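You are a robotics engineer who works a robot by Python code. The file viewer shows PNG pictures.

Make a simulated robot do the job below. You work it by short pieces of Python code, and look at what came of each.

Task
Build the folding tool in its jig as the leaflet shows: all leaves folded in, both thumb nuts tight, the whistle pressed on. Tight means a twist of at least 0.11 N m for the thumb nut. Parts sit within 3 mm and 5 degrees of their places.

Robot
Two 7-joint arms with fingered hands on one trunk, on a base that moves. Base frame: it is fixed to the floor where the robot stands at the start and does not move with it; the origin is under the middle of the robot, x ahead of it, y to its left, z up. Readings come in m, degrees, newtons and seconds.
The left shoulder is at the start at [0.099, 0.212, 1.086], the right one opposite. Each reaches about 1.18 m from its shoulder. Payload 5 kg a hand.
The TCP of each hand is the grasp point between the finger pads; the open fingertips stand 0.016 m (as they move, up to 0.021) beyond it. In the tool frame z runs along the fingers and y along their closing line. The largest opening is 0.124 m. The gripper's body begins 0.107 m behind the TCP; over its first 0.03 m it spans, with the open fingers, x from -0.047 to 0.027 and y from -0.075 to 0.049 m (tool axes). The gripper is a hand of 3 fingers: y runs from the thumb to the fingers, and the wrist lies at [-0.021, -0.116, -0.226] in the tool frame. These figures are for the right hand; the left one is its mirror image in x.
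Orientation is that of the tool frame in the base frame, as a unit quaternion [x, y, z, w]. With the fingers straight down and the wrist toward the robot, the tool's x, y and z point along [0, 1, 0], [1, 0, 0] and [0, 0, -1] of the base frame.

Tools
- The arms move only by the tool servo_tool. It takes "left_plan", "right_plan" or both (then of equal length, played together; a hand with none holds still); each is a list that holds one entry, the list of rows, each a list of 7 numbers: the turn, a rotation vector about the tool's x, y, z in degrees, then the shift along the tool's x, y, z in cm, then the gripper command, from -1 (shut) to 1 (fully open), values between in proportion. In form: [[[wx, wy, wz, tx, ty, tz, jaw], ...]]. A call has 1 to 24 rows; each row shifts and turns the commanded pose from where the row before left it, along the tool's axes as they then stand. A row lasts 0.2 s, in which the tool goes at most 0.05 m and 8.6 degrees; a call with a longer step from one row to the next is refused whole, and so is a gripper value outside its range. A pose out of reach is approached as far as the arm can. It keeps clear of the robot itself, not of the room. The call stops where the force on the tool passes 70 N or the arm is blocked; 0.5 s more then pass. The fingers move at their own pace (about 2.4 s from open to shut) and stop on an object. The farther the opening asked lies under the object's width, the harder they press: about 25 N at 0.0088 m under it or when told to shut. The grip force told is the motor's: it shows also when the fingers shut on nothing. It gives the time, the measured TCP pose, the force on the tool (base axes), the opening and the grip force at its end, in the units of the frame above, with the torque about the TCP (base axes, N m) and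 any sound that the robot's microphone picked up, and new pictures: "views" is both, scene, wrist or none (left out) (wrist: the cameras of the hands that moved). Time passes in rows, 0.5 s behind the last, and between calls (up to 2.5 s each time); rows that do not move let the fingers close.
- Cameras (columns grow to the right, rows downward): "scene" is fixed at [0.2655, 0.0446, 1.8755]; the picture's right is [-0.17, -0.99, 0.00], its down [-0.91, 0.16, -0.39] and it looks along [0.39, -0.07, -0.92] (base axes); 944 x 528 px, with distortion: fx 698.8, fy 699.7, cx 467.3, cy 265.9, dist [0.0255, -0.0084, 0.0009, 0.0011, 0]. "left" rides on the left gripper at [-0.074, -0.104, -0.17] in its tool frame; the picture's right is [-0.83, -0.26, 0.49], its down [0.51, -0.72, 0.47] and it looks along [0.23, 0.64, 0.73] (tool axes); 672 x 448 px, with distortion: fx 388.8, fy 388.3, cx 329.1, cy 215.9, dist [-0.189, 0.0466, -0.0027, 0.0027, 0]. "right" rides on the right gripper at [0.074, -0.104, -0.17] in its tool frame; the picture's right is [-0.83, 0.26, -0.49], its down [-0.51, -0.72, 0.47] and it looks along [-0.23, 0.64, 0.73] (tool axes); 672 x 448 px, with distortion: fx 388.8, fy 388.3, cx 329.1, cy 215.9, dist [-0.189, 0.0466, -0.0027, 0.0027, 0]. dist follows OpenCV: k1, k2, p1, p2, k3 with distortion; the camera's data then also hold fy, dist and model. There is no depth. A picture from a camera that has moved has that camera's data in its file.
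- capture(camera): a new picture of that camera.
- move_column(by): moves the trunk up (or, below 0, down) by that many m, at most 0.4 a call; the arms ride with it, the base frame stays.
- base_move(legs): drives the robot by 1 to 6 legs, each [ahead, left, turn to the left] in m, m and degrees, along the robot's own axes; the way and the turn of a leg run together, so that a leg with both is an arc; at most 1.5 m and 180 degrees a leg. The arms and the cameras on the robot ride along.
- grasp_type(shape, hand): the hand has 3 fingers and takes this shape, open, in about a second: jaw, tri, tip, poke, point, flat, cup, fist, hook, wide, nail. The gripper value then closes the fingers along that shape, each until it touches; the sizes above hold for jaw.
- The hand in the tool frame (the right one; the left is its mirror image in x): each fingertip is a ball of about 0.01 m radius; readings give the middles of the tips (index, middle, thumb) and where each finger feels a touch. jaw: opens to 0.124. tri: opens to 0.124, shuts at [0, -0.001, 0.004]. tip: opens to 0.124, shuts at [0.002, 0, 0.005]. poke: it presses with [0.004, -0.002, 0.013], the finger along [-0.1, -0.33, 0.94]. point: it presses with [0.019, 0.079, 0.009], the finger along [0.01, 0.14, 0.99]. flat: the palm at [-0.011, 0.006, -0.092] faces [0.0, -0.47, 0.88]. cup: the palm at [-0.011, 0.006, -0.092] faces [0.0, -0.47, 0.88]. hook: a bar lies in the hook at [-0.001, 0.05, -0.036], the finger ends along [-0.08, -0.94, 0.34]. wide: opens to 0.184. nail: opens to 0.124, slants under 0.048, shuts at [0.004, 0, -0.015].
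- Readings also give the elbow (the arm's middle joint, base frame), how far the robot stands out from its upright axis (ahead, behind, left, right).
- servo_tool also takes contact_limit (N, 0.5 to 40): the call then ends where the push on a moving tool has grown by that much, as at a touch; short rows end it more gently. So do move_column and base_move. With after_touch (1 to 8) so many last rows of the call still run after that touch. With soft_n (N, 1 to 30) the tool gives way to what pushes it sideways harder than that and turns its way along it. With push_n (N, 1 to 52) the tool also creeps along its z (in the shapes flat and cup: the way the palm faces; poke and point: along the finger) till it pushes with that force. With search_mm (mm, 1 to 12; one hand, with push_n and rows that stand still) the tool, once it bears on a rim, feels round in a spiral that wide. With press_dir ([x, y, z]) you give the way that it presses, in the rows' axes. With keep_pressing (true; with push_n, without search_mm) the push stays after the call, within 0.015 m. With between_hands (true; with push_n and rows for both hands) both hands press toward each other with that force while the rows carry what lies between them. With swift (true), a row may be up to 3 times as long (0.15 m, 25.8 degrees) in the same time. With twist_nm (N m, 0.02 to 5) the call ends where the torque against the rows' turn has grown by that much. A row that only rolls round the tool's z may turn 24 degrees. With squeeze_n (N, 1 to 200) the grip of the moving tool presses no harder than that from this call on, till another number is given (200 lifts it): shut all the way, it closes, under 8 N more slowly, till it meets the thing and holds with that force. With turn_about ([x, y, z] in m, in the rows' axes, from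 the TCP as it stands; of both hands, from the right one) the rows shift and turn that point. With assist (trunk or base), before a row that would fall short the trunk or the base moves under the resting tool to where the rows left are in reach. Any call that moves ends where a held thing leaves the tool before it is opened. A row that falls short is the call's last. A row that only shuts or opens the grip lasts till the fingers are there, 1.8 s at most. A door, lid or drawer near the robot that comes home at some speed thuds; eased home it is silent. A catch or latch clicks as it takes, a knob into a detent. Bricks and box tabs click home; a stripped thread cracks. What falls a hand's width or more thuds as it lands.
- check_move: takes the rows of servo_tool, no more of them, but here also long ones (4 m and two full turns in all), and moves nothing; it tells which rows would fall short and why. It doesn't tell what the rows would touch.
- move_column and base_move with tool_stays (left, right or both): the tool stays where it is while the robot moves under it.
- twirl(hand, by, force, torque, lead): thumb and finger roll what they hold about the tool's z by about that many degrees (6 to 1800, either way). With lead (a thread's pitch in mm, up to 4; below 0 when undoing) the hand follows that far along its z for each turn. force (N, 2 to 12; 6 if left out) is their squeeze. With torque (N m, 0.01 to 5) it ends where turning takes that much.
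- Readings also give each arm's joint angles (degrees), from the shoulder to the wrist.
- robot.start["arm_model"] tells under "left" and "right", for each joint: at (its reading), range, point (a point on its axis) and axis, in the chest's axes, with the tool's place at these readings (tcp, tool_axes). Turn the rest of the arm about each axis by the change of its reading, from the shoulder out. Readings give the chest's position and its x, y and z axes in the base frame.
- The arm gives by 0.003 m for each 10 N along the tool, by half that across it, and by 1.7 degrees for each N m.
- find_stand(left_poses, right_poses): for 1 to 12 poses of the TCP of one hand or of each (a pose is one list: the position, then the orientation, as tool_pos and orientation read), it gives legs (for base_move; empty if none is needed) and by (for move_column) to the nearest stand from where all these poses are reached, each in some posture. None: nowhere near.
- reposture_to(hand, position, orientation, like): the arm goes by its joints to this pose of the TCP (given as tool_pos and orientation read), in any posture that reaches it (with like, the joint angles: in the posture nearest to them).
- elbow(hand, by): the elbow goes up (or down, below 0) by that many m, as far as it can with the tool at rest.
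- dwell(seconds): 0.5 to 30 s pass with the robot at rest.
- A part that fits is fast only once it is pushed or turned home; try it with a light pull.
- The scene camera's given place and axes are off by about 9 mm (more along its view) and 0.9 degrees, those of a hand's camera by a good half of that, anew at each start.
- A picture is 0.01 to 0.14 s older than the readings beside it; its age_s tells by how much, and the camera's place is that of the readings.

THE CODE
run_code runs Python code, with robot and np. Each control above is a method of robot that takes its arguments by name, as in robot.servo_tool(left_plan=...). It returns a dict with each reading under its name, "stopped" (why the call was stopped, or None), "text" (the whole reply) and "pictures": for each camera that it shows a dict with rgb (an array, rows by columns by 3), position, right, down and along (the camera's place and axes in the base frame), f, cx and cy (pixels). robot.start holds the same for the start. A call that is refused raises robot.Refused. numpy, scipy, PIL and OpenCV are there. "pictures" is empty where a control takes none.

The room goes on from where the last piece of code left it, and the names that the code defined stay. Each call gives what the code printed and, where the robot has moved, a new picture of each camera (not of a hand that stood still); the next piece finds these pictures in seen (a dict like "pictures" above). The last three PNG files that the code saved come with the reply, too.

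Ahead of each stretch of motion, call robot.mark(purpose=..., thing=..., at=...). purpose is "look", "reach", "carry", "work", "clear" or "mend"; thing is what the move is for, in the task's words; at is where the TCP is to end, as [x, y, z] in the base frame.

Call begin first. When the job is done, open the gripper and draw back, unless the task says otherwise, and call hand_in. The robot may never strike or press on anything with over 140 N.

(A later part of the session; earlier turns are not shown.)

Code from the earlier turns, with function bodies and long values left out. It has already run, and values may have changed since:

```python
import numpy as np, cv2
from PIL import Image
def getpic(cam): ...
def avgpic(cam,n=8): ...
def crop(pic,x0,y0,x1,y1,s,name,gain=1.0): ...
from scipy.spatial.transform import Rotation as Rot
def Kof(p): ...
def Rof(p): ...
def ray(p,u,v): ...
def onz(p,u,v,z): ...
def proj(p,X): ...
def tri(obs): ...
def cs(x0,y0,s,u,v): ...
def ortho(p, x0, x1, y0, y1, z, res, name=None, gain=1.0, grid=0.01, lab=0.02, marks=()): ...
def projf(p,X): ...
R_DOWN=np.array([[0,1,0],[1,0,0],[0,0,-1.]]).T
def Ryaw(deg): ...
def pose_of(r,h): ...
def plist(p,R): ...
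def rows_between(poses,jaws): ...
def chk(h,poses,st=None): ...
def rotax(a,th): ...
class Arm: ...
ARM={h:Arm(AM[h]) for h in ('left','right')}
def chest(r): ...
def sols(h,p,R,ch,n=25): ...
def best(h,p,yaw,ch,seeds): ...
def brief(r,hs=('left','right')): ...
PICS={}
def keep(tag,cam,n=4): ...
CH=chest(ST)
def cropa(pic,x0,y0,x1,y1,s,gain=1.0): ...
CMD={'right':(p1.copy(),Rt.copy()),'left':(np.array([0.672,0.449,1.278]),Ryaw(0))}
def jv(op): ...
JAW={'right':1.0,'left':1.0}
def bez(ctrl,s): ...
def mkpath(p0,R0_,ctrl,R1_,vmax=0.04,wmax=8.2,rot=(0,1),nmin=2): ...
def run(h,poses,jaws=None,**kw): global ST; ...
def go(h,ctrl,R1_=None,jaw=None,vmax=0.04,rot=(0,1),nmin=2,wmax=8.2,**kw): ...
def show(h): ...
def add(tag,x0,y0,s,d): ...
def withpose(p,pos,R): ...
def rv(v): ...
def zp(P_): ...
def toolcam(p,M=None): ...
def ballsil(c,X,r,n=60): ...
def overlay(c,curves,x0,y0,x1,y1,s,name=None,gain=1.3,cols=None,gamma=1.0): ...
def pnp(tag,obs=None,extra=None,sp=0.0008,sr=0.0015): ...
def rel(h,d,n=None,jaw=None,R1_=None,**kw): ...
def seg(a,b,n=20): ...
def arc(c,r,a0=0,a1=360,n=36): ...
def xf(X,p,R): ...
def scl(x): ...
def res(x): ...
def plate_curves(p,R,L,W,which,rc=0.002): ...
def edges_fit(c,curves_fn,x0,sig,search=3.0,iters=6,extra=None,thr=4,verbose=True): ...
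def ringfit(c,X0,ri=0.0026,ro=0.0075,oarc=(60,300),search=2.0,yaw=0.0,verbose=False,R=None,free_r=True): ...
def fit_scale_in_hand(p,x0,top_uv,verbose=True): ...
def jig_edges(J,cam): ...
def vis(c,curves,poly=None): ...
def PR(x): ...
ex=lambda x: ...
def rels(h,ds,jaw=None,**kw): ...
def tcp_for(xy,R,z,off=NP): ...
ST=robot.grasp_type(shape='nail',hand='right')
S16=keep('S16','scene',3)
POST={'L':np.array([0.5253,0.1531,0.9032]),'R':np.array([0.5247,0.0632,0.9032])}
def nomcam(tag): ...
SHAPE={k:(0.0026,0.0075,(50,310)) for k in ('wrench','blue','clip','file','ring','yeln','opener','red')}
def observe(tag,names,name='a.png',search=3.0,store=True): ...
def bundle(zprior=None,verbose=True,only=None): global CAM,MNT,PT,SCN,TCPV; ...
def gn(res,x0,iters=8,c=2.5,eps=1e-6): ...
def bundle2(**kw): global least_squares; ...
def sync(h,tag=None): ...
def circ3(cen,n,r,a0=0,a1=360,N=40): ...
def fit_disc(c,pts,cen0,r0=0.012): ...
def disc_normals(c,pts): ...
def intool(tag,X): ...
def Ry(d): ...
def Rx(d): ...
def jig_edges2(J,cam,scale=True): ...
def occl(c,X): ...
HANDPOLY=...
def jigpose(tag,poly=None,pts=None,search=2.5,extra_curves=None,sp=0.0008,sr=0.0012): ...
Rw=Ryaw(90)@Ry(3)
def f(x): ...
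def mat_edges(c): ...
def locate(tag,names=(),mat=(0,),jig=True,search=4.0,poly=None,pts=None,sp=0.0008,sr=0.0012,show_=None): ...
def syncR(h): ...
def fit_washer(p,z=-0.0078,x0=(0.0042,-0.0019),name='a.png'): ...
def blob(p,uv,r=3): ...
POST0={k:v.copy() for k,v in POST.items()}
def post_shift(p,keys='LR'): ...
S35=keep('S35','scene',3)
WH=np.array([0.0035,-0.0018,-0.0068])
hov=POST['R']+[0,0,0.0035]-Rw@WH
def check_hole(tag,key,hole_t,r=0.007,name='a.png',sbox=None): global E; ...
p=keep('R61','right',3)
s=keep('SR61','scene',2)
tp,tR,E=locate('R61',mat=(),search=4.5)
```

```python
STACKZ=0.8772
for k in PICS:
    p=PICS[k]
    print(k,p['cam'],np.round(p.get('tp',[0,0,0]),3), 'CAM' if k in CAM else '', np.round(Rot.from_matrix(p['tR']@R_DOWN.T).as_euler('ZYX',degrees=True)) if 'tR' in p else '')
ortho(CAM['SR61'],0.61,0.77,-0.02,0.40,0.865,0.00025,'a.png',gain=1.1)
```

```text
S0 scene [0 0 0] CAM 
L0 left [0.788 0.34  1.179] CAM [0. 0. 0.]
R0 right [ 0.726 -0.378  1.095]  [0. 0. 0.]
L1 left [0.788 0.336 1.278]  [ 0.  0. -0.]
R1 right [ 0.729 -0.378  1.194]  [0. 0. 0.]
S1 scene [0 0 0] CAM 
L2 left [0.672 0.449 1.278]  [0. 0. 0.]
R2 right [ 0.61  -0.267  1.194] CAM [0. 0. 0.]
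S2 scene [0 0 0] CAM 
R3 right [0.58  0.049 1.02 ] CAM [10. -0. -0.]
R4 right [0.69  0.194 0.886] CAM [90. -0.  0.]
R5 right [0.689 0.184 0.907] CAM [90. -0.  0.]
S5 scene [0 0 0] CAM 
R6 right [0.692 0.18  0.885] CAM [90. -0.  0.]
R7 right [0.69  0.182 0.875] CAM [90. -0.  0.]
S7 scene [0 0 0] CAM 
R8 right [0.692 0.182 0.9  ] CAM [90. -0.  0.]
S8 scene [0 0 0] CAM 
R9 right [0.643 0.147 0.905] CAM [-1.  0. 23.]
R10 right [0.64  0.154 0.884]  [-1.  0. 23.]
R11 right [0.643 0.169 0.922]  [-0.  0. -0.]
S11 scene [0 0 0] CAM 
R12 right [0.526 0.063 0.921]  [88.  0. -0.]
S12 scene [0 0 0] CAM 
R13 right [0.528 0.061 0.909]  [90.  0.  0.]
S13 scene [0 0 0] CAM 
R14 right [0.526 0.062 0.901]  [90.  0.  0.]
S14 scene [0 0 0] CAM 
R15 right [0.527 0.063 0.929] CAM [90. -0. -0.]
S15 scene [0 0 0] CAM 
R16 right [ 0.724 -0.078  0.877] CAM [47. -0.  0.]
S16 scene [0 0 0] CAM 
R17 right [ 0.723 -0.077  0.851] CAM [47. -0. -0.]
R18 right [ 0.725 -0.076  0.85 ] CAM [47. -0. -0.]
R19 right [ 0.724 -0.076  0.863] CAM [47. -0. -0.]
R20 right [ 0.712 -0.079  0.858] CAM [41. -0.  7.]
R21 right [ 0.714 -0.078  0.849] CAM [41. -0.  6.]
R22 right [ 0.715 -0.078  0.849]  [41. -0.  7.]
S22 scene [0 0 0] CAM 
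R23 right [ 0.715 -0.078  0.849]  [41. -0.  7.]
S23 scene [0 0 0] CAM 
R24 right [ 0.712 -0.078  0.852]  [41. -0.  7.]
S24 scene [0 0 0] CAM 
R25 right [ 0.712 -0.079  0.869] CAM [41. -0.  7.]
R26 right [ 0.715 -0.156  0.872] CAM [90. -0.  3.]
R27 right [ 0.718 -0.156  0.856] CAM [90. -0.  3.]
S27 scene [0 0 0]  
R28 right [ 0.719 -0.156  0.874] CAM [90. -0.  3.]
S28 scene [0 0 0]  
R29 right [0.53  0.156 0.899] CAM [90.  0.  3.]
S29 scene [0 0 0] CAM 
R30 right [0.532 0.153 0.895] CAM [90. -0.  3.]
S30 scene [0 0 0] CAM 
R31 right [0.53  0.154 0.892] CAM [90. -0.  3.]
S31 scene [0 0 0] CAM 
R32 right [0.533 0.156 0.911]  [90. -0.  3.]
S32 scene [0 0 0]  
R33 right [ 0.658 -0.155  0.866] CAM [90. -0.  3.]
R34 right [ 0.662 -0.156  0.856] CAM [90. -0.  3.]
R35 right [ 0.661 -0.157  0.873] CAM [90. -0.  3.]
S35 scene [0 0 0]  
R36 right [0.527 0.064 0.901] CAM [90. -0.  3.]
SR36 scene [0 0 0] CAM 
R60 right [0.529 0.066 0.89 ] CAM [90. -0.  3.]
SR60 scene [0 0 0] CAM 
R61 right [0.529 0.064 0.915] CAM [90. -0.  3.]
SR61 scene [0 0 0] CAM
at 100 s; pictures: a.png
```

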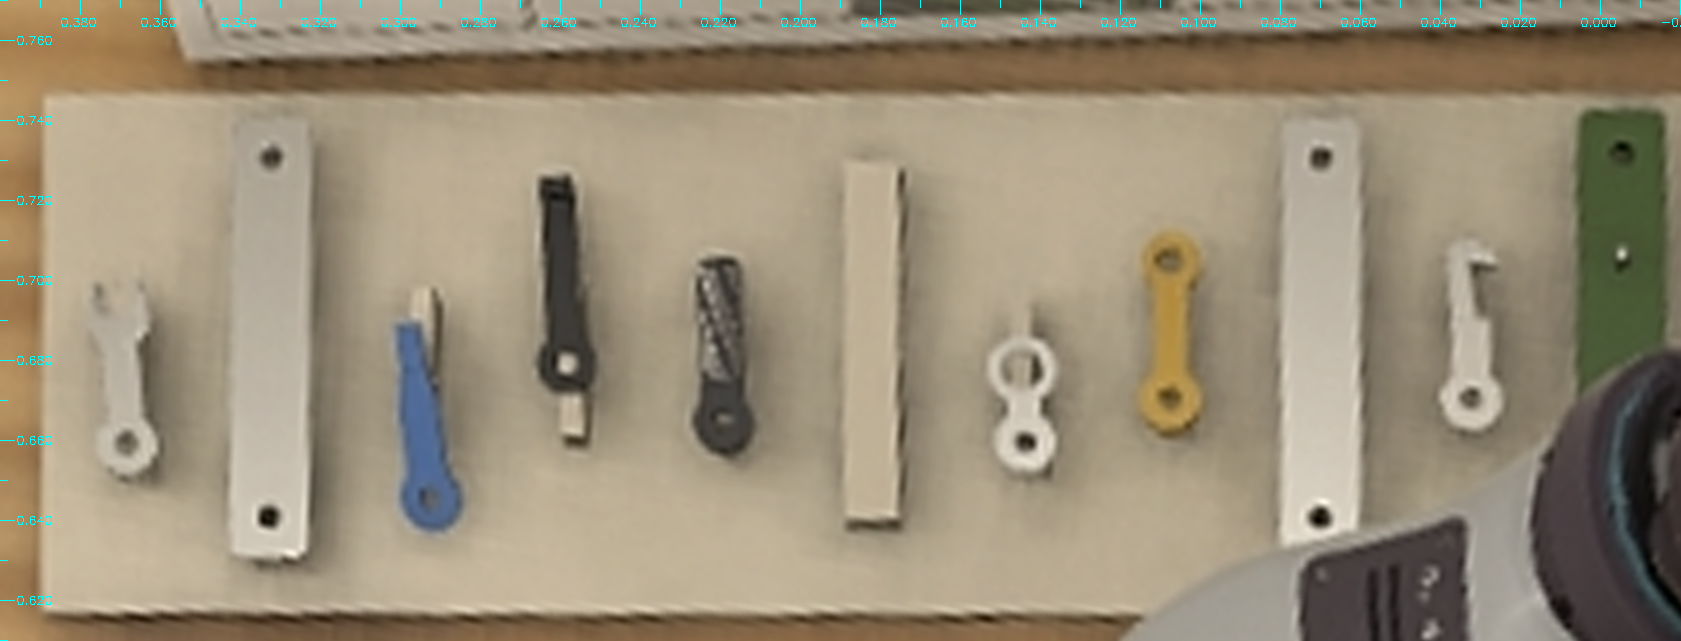

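```python
ims=[]
for t in ['R3','R4','R5','R8','R9','R11']:
    u,v=projf(CAM[t] if t in CAM else nomcam(t),np.array([0.667,0.296,0.863]))[0]
    print(t,u,v)
    u=int(np.clip(u,45,672-45));v=int(np.clip(v,45,448-45))
    ims.append(cropa(PICS[t],u-45,v-45,u+45,v+45,7,1.2))
Image.fromarray(np.vstack([np.hstack(ims[:3]),np.hstack(ims[3:])])).save('a.png')
Image.fromarray(cv2.resize(PICS['R3']['rgb'],None,fx=2.5,fy=2.5,interpolation=cv2.INTER_LANCZOS4)).save('b.png')
crop(PICS['SR61'],150,50,480,275,6,'c.png',1.1)
```

```text
R3 92.81106811971694 125.31260284006842
R4 327.38515135713067 177.50704442064233
R5 317.9392773060564 182.98859998579223
R8 320.8571184715791 174.72600611049003
R9 132.64921470937625 235.57689385575316
R11 130.06967883758983 202.42423373026156
at 100 s; pictures: a.png, b.png, c.png
```

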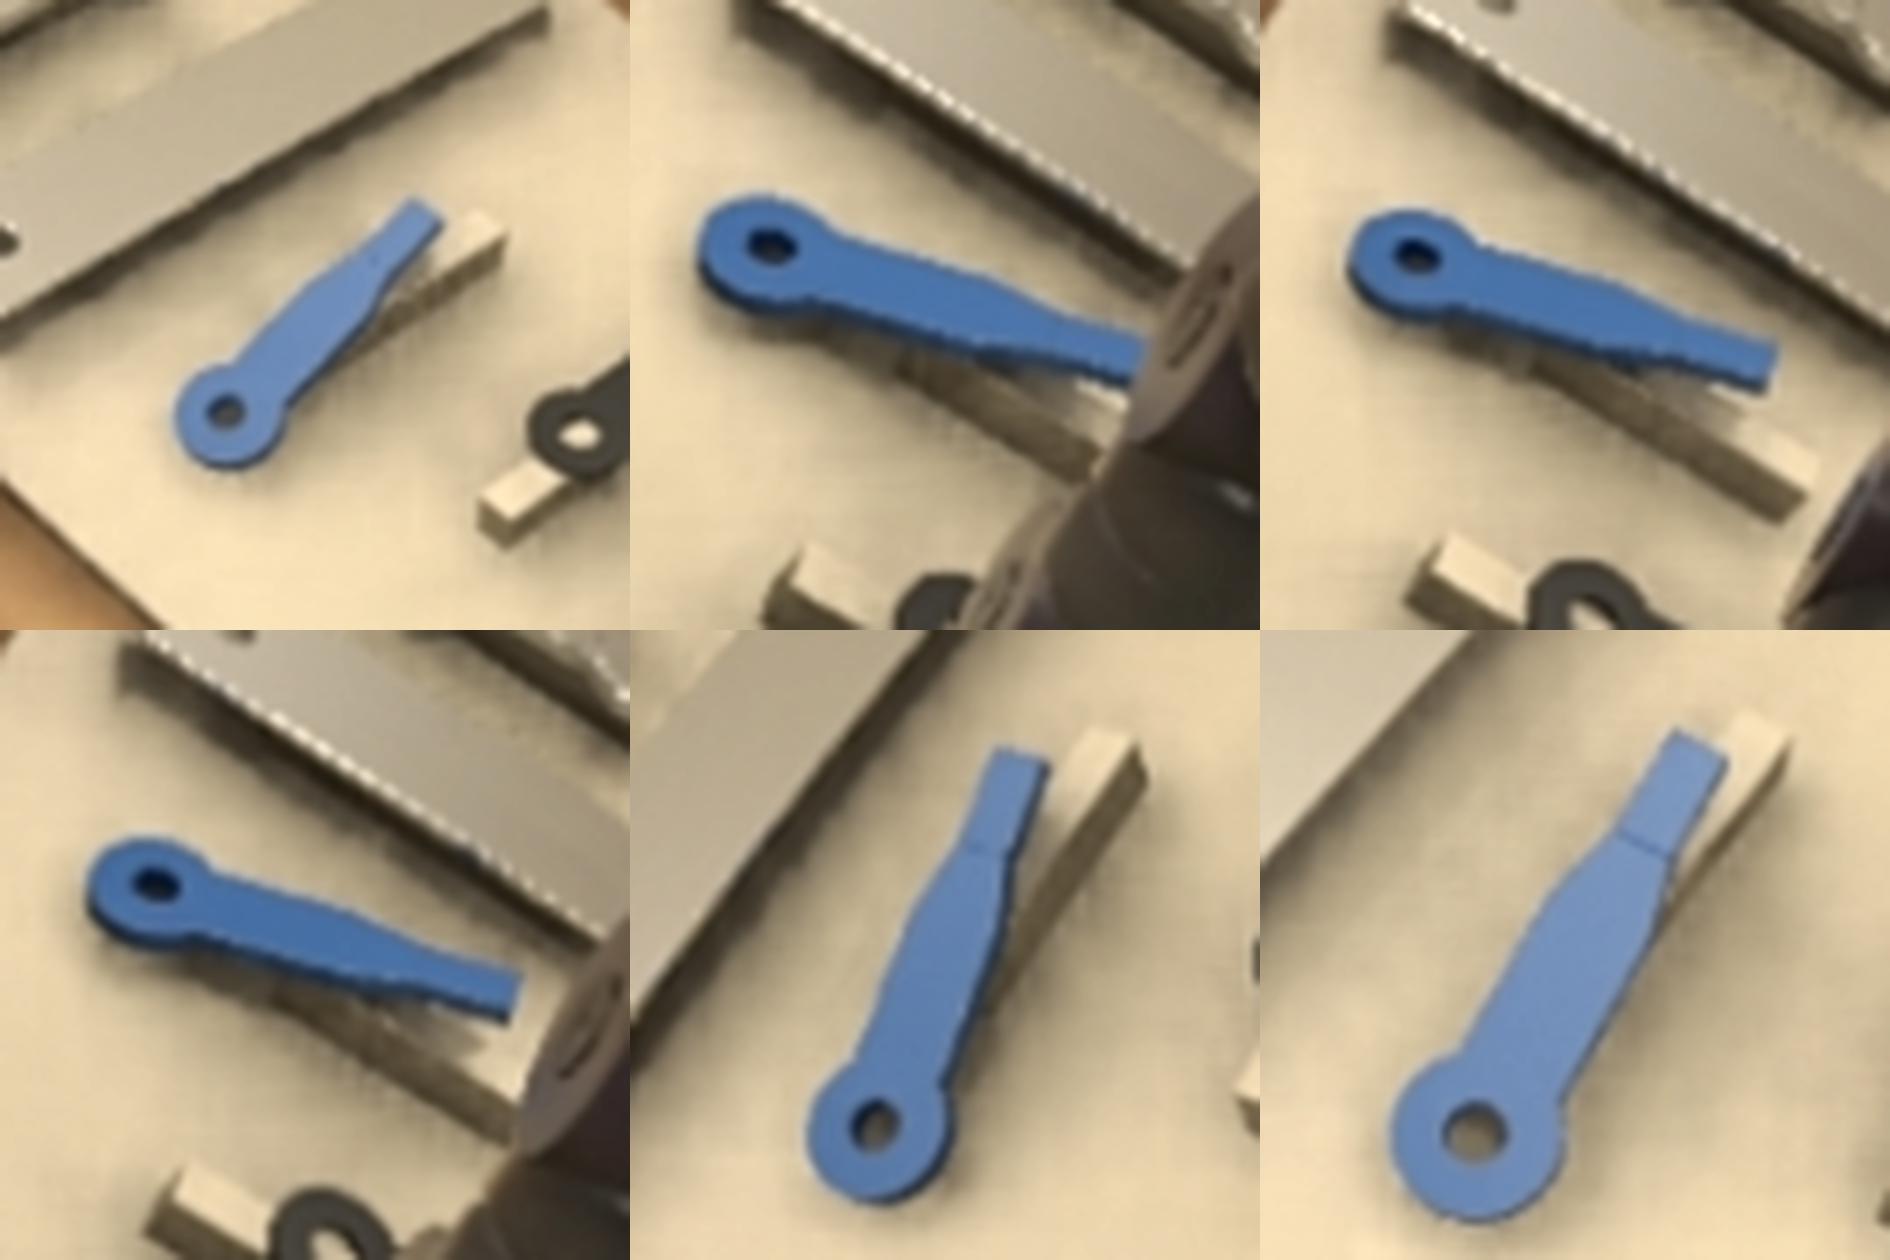

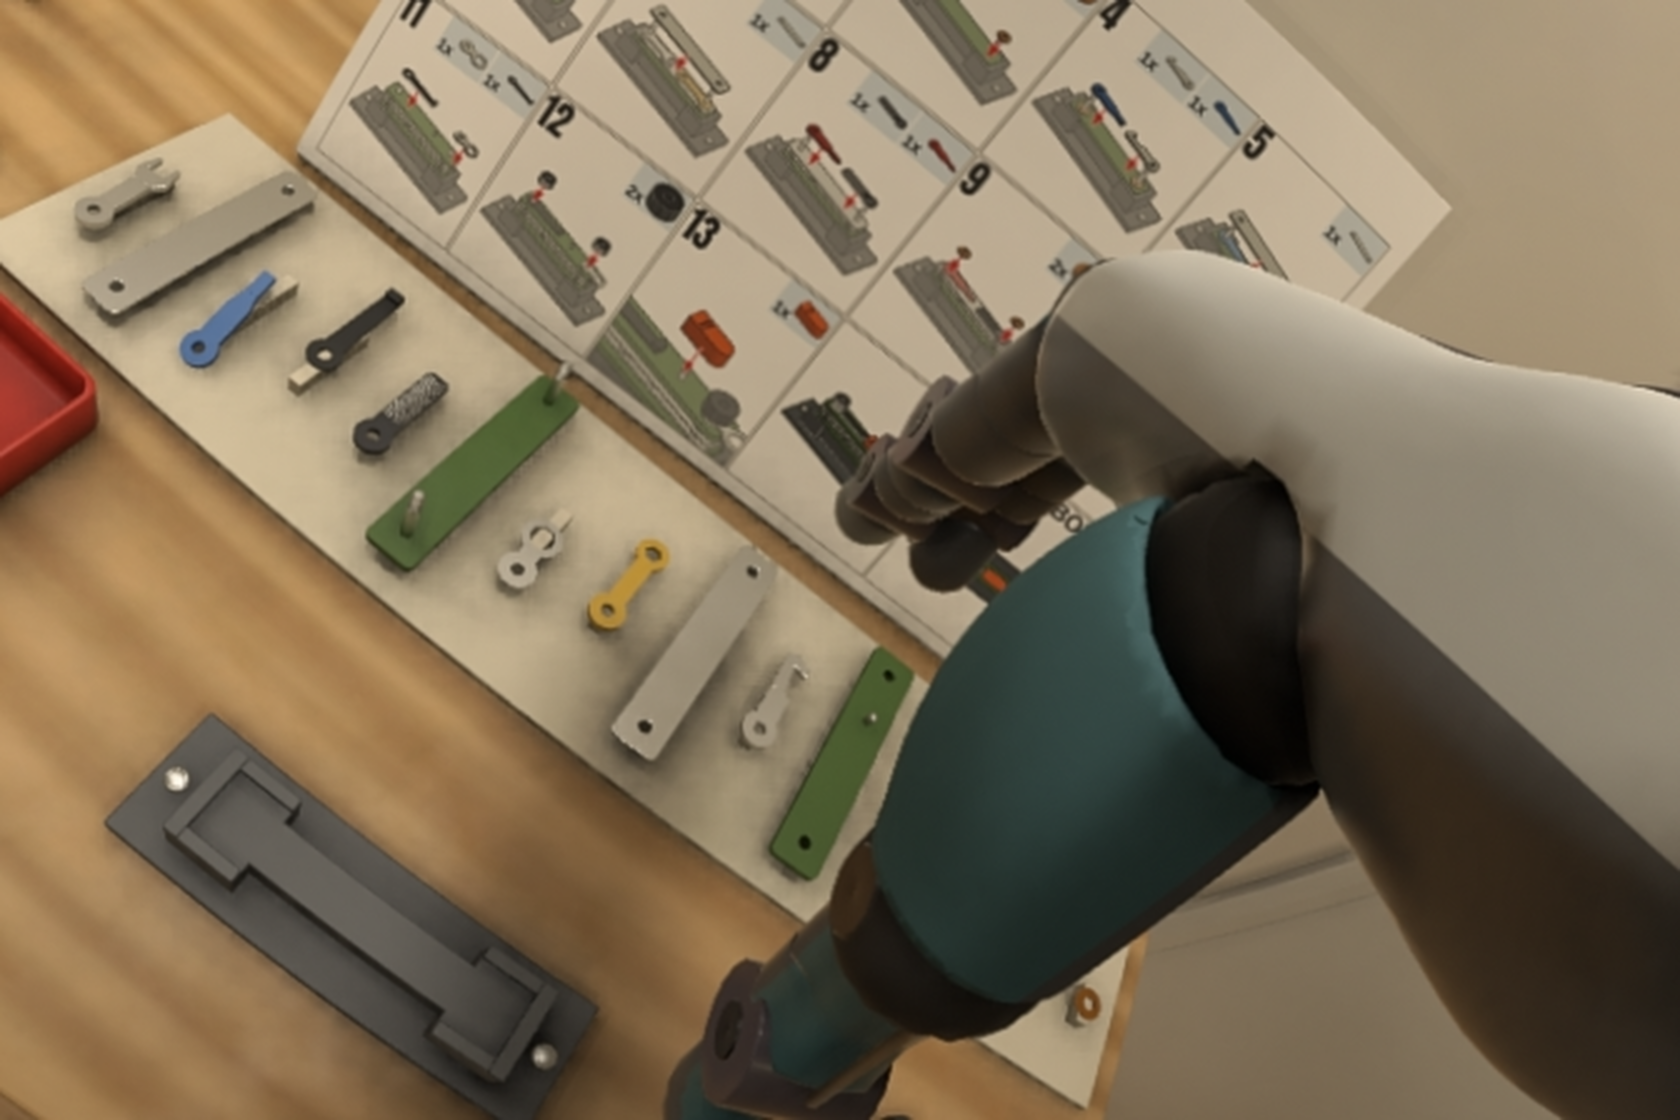

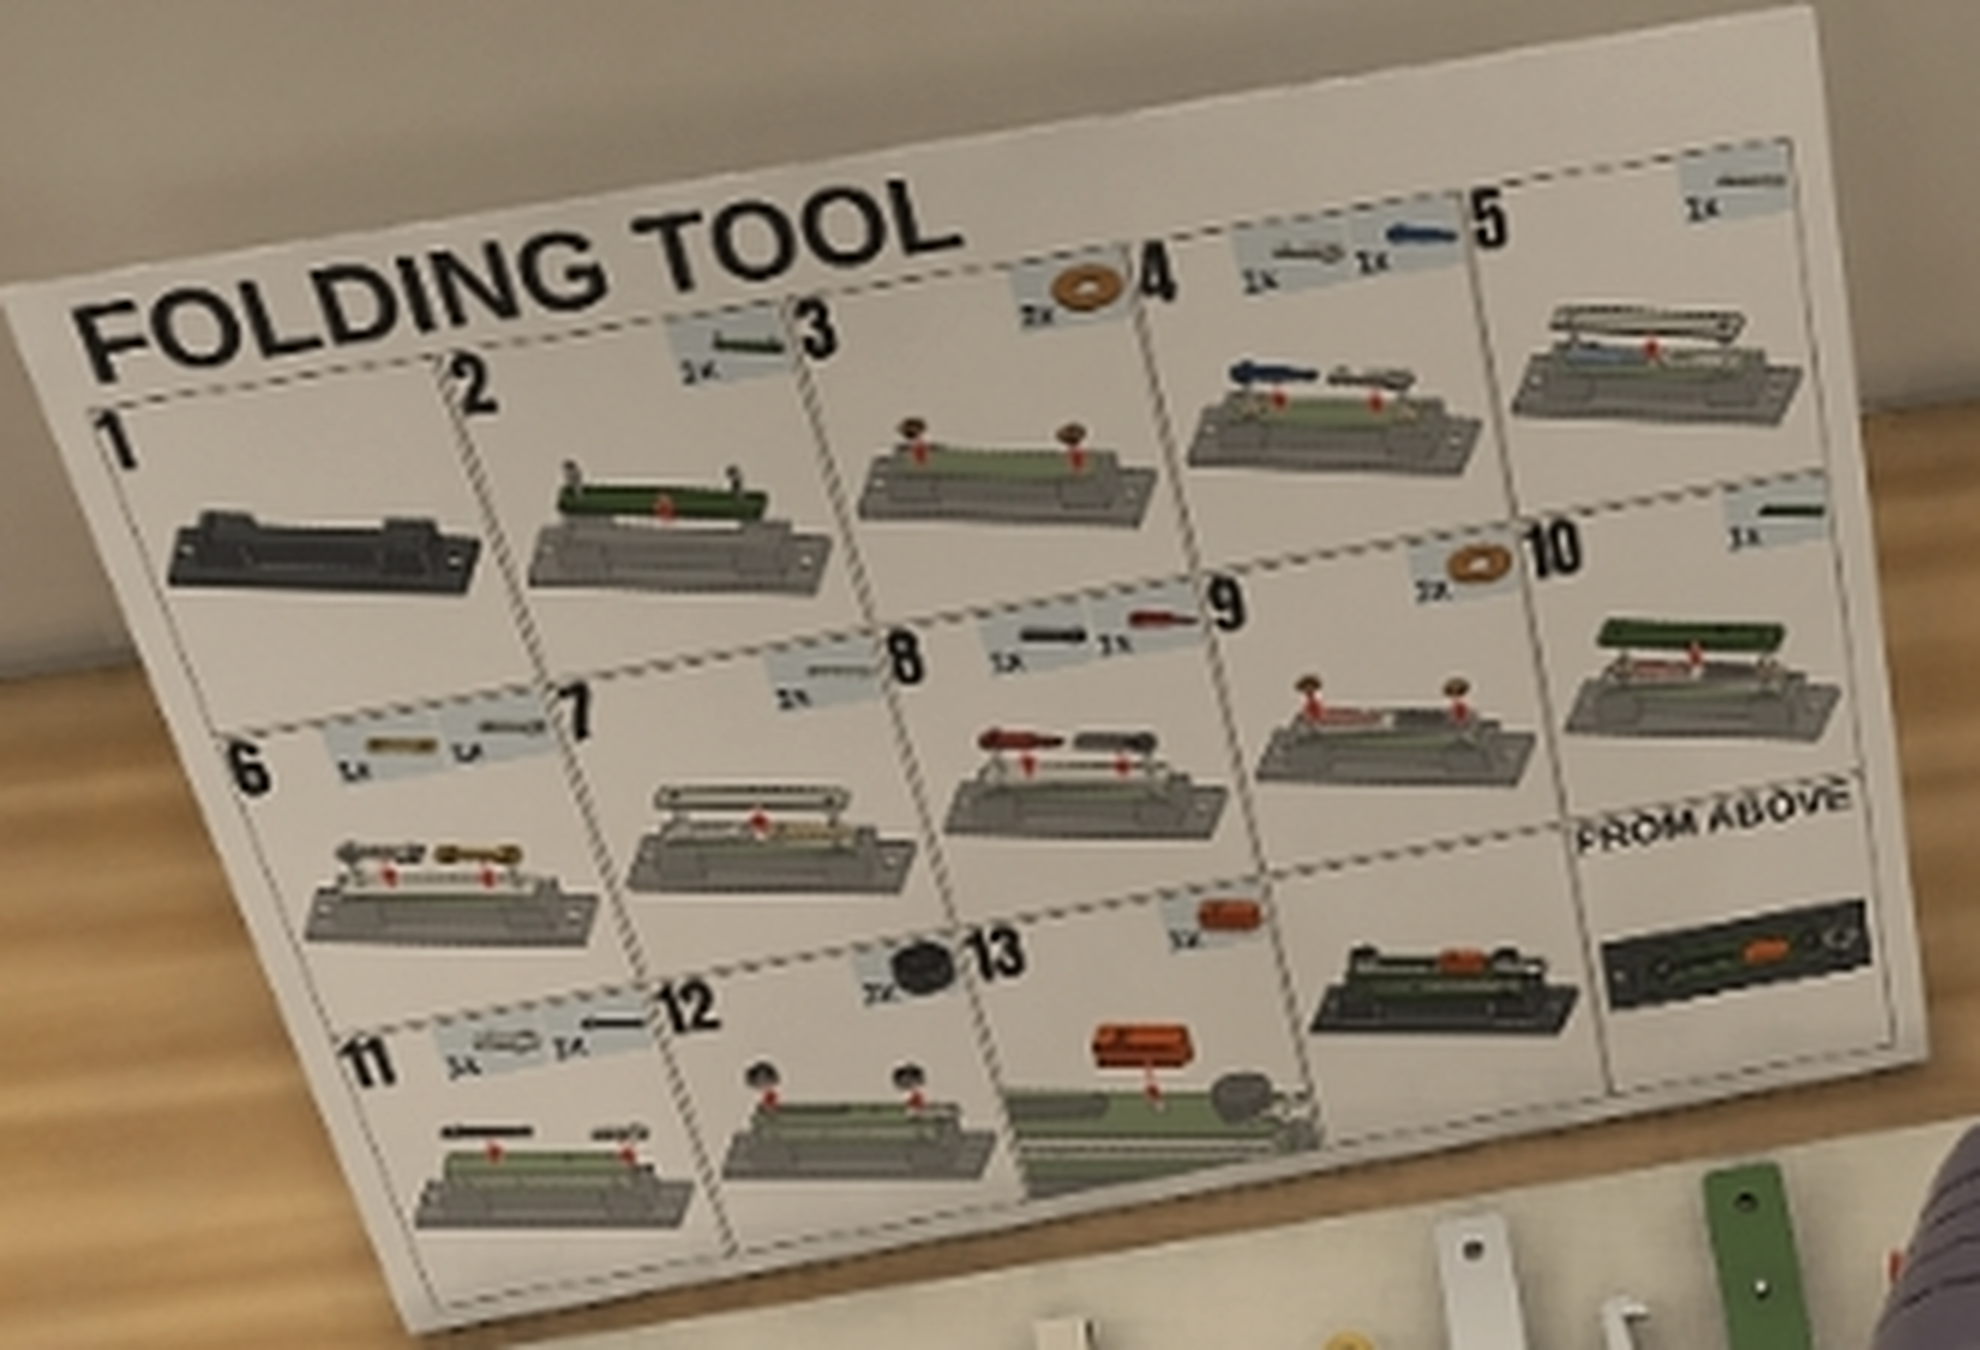

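```python
C=lambda t: CAM[t] if t in CAM else nomcam(t)
obsA={'R3':cs(47,80,7,414,198),'R5':cs(272,137,7,518,343),'R8':cs(275,129,7,523,343),'R9':cs(87,190,7,365,115),'R11':cs(85,157,7,416,98)}
obsB={'R3':cs(47,80,7,443,220),'R5':cs(272,137,7,507,385),'R8':cs(275,129,7,511,383),'R9':cs(87,190,7,417,125),'R11':cs(85,157,7,468,130)}
obsH={'R3':cs(47,80,7,226,410),'R5':cs(272,137,7,156,256),'R8':cs(275,129,7,156,254),'R9':cs(87,190,7,246,494),'R11':cs(85,157,7,215,502)}
from scipy.optimize import least_squares
def tri2(obs,x0=(0.66,0.2,0.86)):
    r=least_squares(lambda X:np.concatenate([projf(C(t),X)[0]-np.array(uv) for t,uv in obs.items()]),x0);return r.x,np.round(r.fun,1)
for o in (obsA,obsB,obsH): print(tri2(o))
```

```text
(array([0.6858, 0.2991, 0.8737]), array([-0.2, -0.6,  0.3,  0.2, -0.1, -0.1,  0.2, -0.1, -0.1,  0.5]))
(array([0.6866, 0.2937, 0.8728]), array([ 0. , -0.2,  0.4, -0. ,  0.2, -0. , -0.1,  0.5,  0. ,  0.2]))
(array([0.6474, 0.294 , 0.8604]), array([ 0. ,  0.2,  0.5,  0.1,  0.2, -0.1, -0.2, -0. , -0.1,  0.5]))
at 100 s; pictures: none, as the robot has not moved
```

```python
print(CH)
qR=np.array(ST['right_joint angles'])
print(ARM['right'].rng)
def chain(h,q,poses,ch=CH):
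    for p,R in poses:
        q,e,m,pts=ARM[h].ik(np.array(p),R,q,ch,null=0.3)
        print(np.round(p,3),'e %.4f m %.1f'%(e,m),np.round(q),'elbow',np.round(pts[3],3))
    return q
chain('right',qR,[((0.69,0.032,0.87),Ryaw(90))]+[((0.69-0.165*f,0.032+0.05*f,0.92),Ryaw(90+90*f)) for f in (0.25,0.5,0.75,1)]+[((0.5255,0.083,0.89),Ryaw(180))])
print()
chain('right',qR,[((0.6,0.18,0.92),Ry(-9)@Ryaw(92)),((0.666,0.295,0.87),Ry(-18)@Ryaw(93.5)),((0.6,0.2,0.92),Ry(-9)@Ryaw(45)),((0.5255,0.133,0.89),Ryaw(0))])
print(Ry(-18)@Ryaw(90), Rw)
for t in ['R9','R10','R11','R12','R13','R14','R15']: print(t,PICS[t]['tips'].tolist())
```

```text
(array([-0.0523,  0.1117,  1.1921]), array([[ 0.8556, -0.0001,  0.5176],
       [ 0.0002,  1.    , -0.0001],
       [-0.5176,  0.0002,  0.8556]]))
[[ -66.  170.]
 [ -23.  147.]
 [-147.  147.]
 [   2.  144.]
 [-164.  164.]
 [-115.  115.]
 [-172.  172.]]
[0.69  0.032 0.87 ] e 0.0000 m 45.3 [105.  36. -74.  80. 104. -70. -53.] elbow [ 0.359 -0.352  1.075]
[0.649 0.044 0.92 ] e 0.0000 m 33.7 [110.  34. -77.  80. 114. -81. -69.] elbow [ 0.375 -0.339  1.111]
[0.607 0.057 0.92 ] e 0.0000 m 26.5 [115.  32. -85.  81. 121. -89. -86.] elbow [ 0.389 -0.32   1.139]
[0.566 0.07  0.92 ] e 0.0000 m 21.1 [ 121.   29.  -94.   84.  126.  -94. -102.] elbow [ 0.402 -0.297  1.178]
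[0.525 0.082 0.92 ] e 0.0000 m 17.6 [ 127.   25. -102.   89.  128.  -97. -118.] elbow [ 0.412 -0.269  1.219]
[0.526 0.083 0.89 ] e 0.0000 m 19.0 [ 125.   24. -103.   88.  126.  -96. -118.] elbow [ 0.414 -0.266  1.203]

[0.6  0.18 0.92] e 0.0000 m 44.1 [108.  32. -77. 100.  89. -62. -31.] elbow [ 0.381 -0.322  1.091]
[0.666 0.295 0.87 ] e 0.0000 m 40.6 [106.  18. -80.  86.  78. -55. -34.] elbow [ 0.418 -0.211  1.068]
[0.6  0.2  0.92] e 0.0000 m 31.8 [105.  31. -77. 112.  49. -66.  35.] elbow [ 0.377 -0.318  1.069]
[0.526 0.133 0.89 ] e 0.0000 m 20.1 [113.  33. -91. 124.  45. -90.  91.] elbow [ 0.382 -0.331  1.124]
[[-0.9511  0.      0.309 ]
 [ 0.      1.      0.    ]
 [-0.309   0.     -0.9511]] [[-0.9986  0.     -0.0523]
 [ 0.      1.      0.    ]
 [ 0.0523  0.     -0.9986]]
R9 [[0.0031, 0.0181, 0.005], [-0.0124, -0.0042, -0.0566], [0.0003, -0.0187, 0.0036]]
R10 [[0.0038, 0.0099, 0.0045], [-0.0119, -0.0049, -0.0636], [-0.0005, -0.0093, 0.0031]]
R11 [[0.0029, 0.0091, 0.0057], [-0.0138, -0.0034, -0.0717], [0.0005, -0.0079, 0.0027]]
R12 [[0.0034, 0.0093, 0.0051], [-0.0138, -0.0034, -0.0717], [0.0005, -0.0079, 0.0027]]
R13 [[0.0033, 0.0092, 0.0044], [-0.0138, -0.0034, -0.0717], [0.0014, -0.0093, 0.0027]]
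R14 [[0.0033, 0.0092, 0.0044], [-0.0138, -0.0034, -0.0717], [0.0014, -0.0093, 0.0027]]
R15 [[0.0018, 0.0209, 0.0053], [-0.0126, -0.0047, -0.0575], [0.0009, -0.0225, 0.0044]]
at 100 s; pictures: none, as the robot has not moved
```

```python
def Rleaf(yaw,pitch,roll): return Rot.from_euler('ZYX',[yaw,-pitch,roll]).as_matrix()
def blue_local(hw=0.00525,s1=0.023,s2=0.031,hw2=0.0032,L=0.041,hw3=0.0027):
    cv=[arc([0,0,0],0.0026,n=16),arc([0,0,0],0.0075,55,305,24)]
    for sg in (1,-1):
        cv+=[seg([0.007,sg*hw,0],[s1-0.001,sg*hw,0],10),seg([s1+0.001,sg*(hw+(hw2-hw)*0.001/(s2-s1)),0],[s2-0.001,sg*(hw2+(hw-hw2)*0.001/(s2-s1)),0],6),seg([s2+0.001,sg*hw2,0],[L-0.001,sg*hw3,0],6)]
    cv.append(seg([L,-0.002,0],[L,0.002,0],4));return cv
tags=['R3','R4','R5','R8','R9','R11'];cams=[C(t) for t in tags]
def far_only(cv,p,R,c):
    # keep the edges whose side face is hidden from the camera
    out=[]
    for i,X in enumerate(cv):
        W=xf(X,p,R);t=np.gradient(X,axis=0);n=np.stack([t[:,1],-t[:,0],0*t[:,0]],1)
        out.append(W)
    return out
def f(x): return [[xf(X,x[:3],Rleaf(*x[3:6])) for X in blue_local(*x[6:])] for c in cams[4:]+cams[:1]]
x=edges_fit(cams[4:]+cams[:1],f,[0.6474,0.294,0.8604,np.radians(3.5),np.radians(18.5),0,0.00525,0.023,0.031,0.0032,0.041,0.0027],[0.0003]*3+[0.02,0.01,0.03]+[0.001,0.002,0.002,0.001,0.001,0.001],search=2)
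print(x[:3],np.degrees(x[3:6]),x[6:]*1000)
BL=x
ims=[]
liner=[seg([0.632,0.3225,0.865],[0.70,0.3222,0.865],30)]
for c in cams:
    u,v=projf(c,np.array([0.667,0.296,0.863]))[0];u=int(u);v=int(v)
    ims.append(overlay(c,[xf(X,x[:3],Rleaf(*x[3:6])) for X in blue_local(*x[6:])]+liner,u-45,v-45,u+45,v+45,7,gain=1.2,cols=[(255,0,255)]*20))
Image.fromarray(np.vstack([np.hstack(ims[:3]),np.hstack(ims[3:])])).save('a.png')
```

```text
edge rms px 0.25 med 0.14 n 264 used 252
[0.6474 0.294  0.8602] [ 3.9175 18.2454 -1.6597] [ 4.9432 22.2422 29.6513  2.9885 41.0464  3.0647]
at 100 s; pictures: a.png
```

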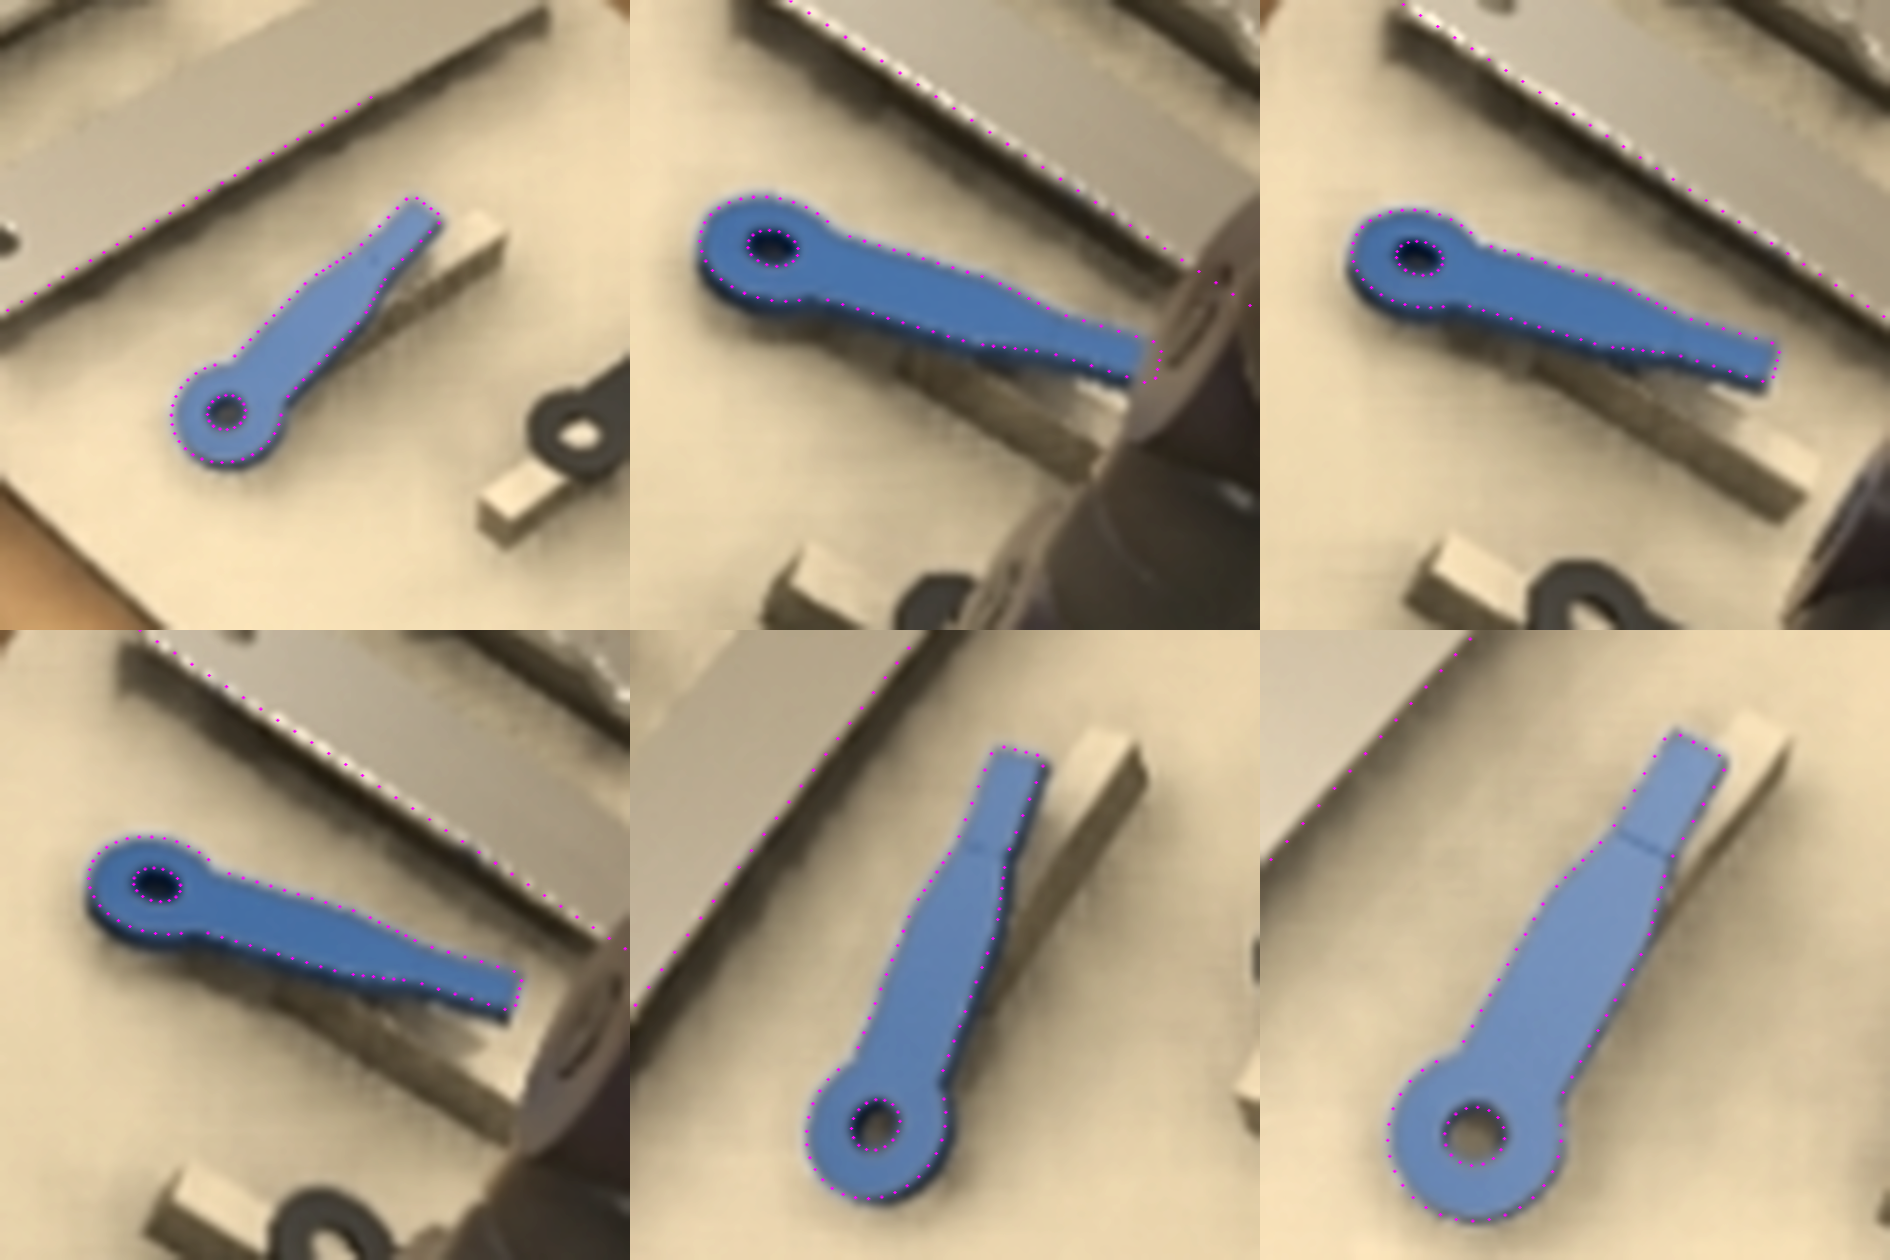

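```python
PO=np.array([0.0018,0,0.0042])
_y=np.array([0.0024,0.030,0.0016]);_y/=np.linalg.norm(_y);_x=np.cross(_y,[0,0,1.]);_x/=np.linalg.norm(_x)
RP=np.stack([_x,_y,np.cross(_x,_y)],1)   # pinch frame in the tool
def grip_pose(c,Rl):
    # c: pinch centre (world); Rl: leaf axes (x along blade, z up). pinch x = -leaf x, y = leaf y, z = -leaf z
    R=Rl@np.diag([-1.,1,-1])@RP.T
    return np.array(c)-R@PO,R
Rb=Rleaf(BL[3],BL[4],0)
cb=BL[:3]+Rb@[0.0185,-0.0006,-0.0015];cb[2]=0.8660
pb,Rgb=grip_pose(cb,Rb);print(cb,pb)
robot.mark(purpose='reach',thing='blue driver leaf',at=[float(v) for v in pb])
ST=robot.grasp_type(shape='tip',hand='right');JAW['right']=1.0
p0=CMD['right'][0]
go('right',[p0+[0,0.0,0.05],pb+[-0.02,-0.03,0.08],pb+[0,0,0.015]],Rgb,jaw=jv(0.0135),vmax=0.035,nmin=12)
show('right')
p=keep('R62','right',3);s=keep('SR62','scene',2);CAM['SR62']=withpose(s,*SCN)
```

```text
[0.6655 0.2947 0.866 ] [0.6659 0.2943 0.8705]
t 103.9 right [0.6637 0.2955 0.8865] -cmd mm [-2.2  1.2  1. ] ypr [ 90.82  -4.4  -18.11] F [0.1, -0.7, -0.5] T [-0.01, 0.03, 0.04] open 0.0132 grip 0.1
   q [105.6, 19.9, -78.5, 89.2, 78.0, -51.2, -30.2] elbow [0.4156, -0.2299, 1.0653] tips [[0.0017, 0.0166, 0.0047], [-0.0129, -0.0043, -0.0561], [0.0002, -0.017, 0.0042]]
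    ["right joints allow a turn about the tool's z of: [130.0, -150.0]"]
at 104 s; pictures: scene, right
```

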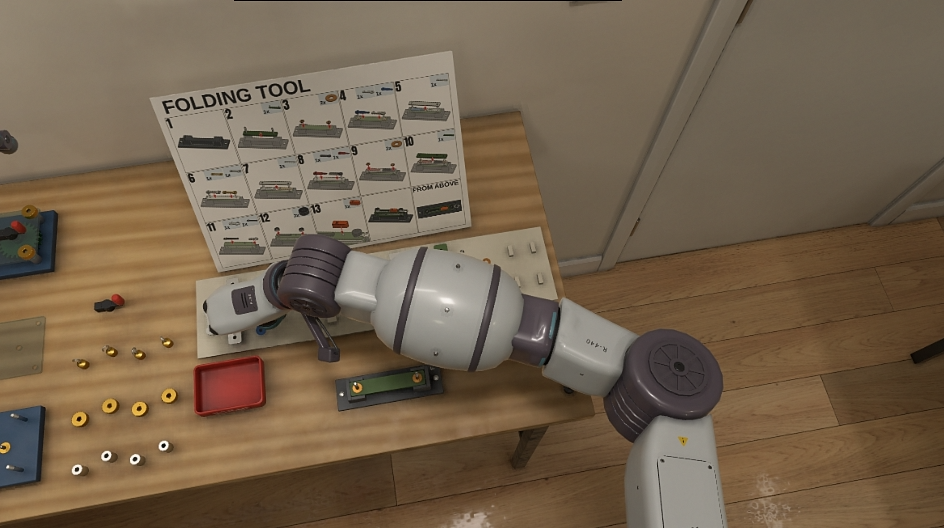

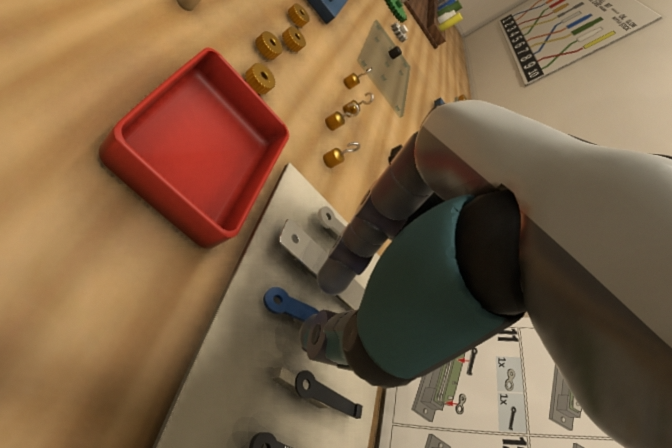

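```python
print(HANDPOLY['right'])
SHAPE['blue']=(0.0026,None,None)
tp,tR,E=locate('R62',names=['clip','l1n','blue','wrench'],mat=(0,3),jig=False,search=4.5)
tips=PICS['R62']['tips']
def ball_circ(c,X,r,n=30):
    d=X-c['position'];d/=np.linalg.norm(d);a=np.cross(d,[0.3,0.2,1]);a/=np.linalg.norm(a);b=np.cross(d,a);th=np.linspace(0,2*np.pi,n,endpoint=False)
    return X+r*(np.outer(np.cos(th),a)+np.outer(np.sin(th),b))
B=[tp+tR@tips[0],tp+tR@tips[2]];print(B, tp+tR@PO, cb)
overlay(CAM['R62'],E+[xf(X,BL[:3],Rleaf(*BL[3:6])) for X in blue_local(*BL[6:])]+[ball_circ(CAM['R62'],B[0],0.0095),ball_circ(CAM['R62'],B[1],0.011)],230,190,400,420,6,'a.png',gain=1.5,gamma=0.8)
```

```text
[[(345, 190), (370, 145), (415, 120), (430, 95), (672, 95), (672, 448), (395, 448), (300, 395), (296, 340), (310, 290), (318, 255)]]
edge rms px 0.32 med 0.26 n 137 used 132
R62 tcp [0.6656 0.2975 0.8857] d [ 1.86  2.04 -0.76 -0.13  0.01  0.23]
[array([0.6651, 0.3145, 0.882 ]), array([0.667 , 0.2809, 0.8804])] [0.6651 0.2979 0.8812] [0.6655 0.2947 0.866 ]
at 104 s; pictures: a.png
```

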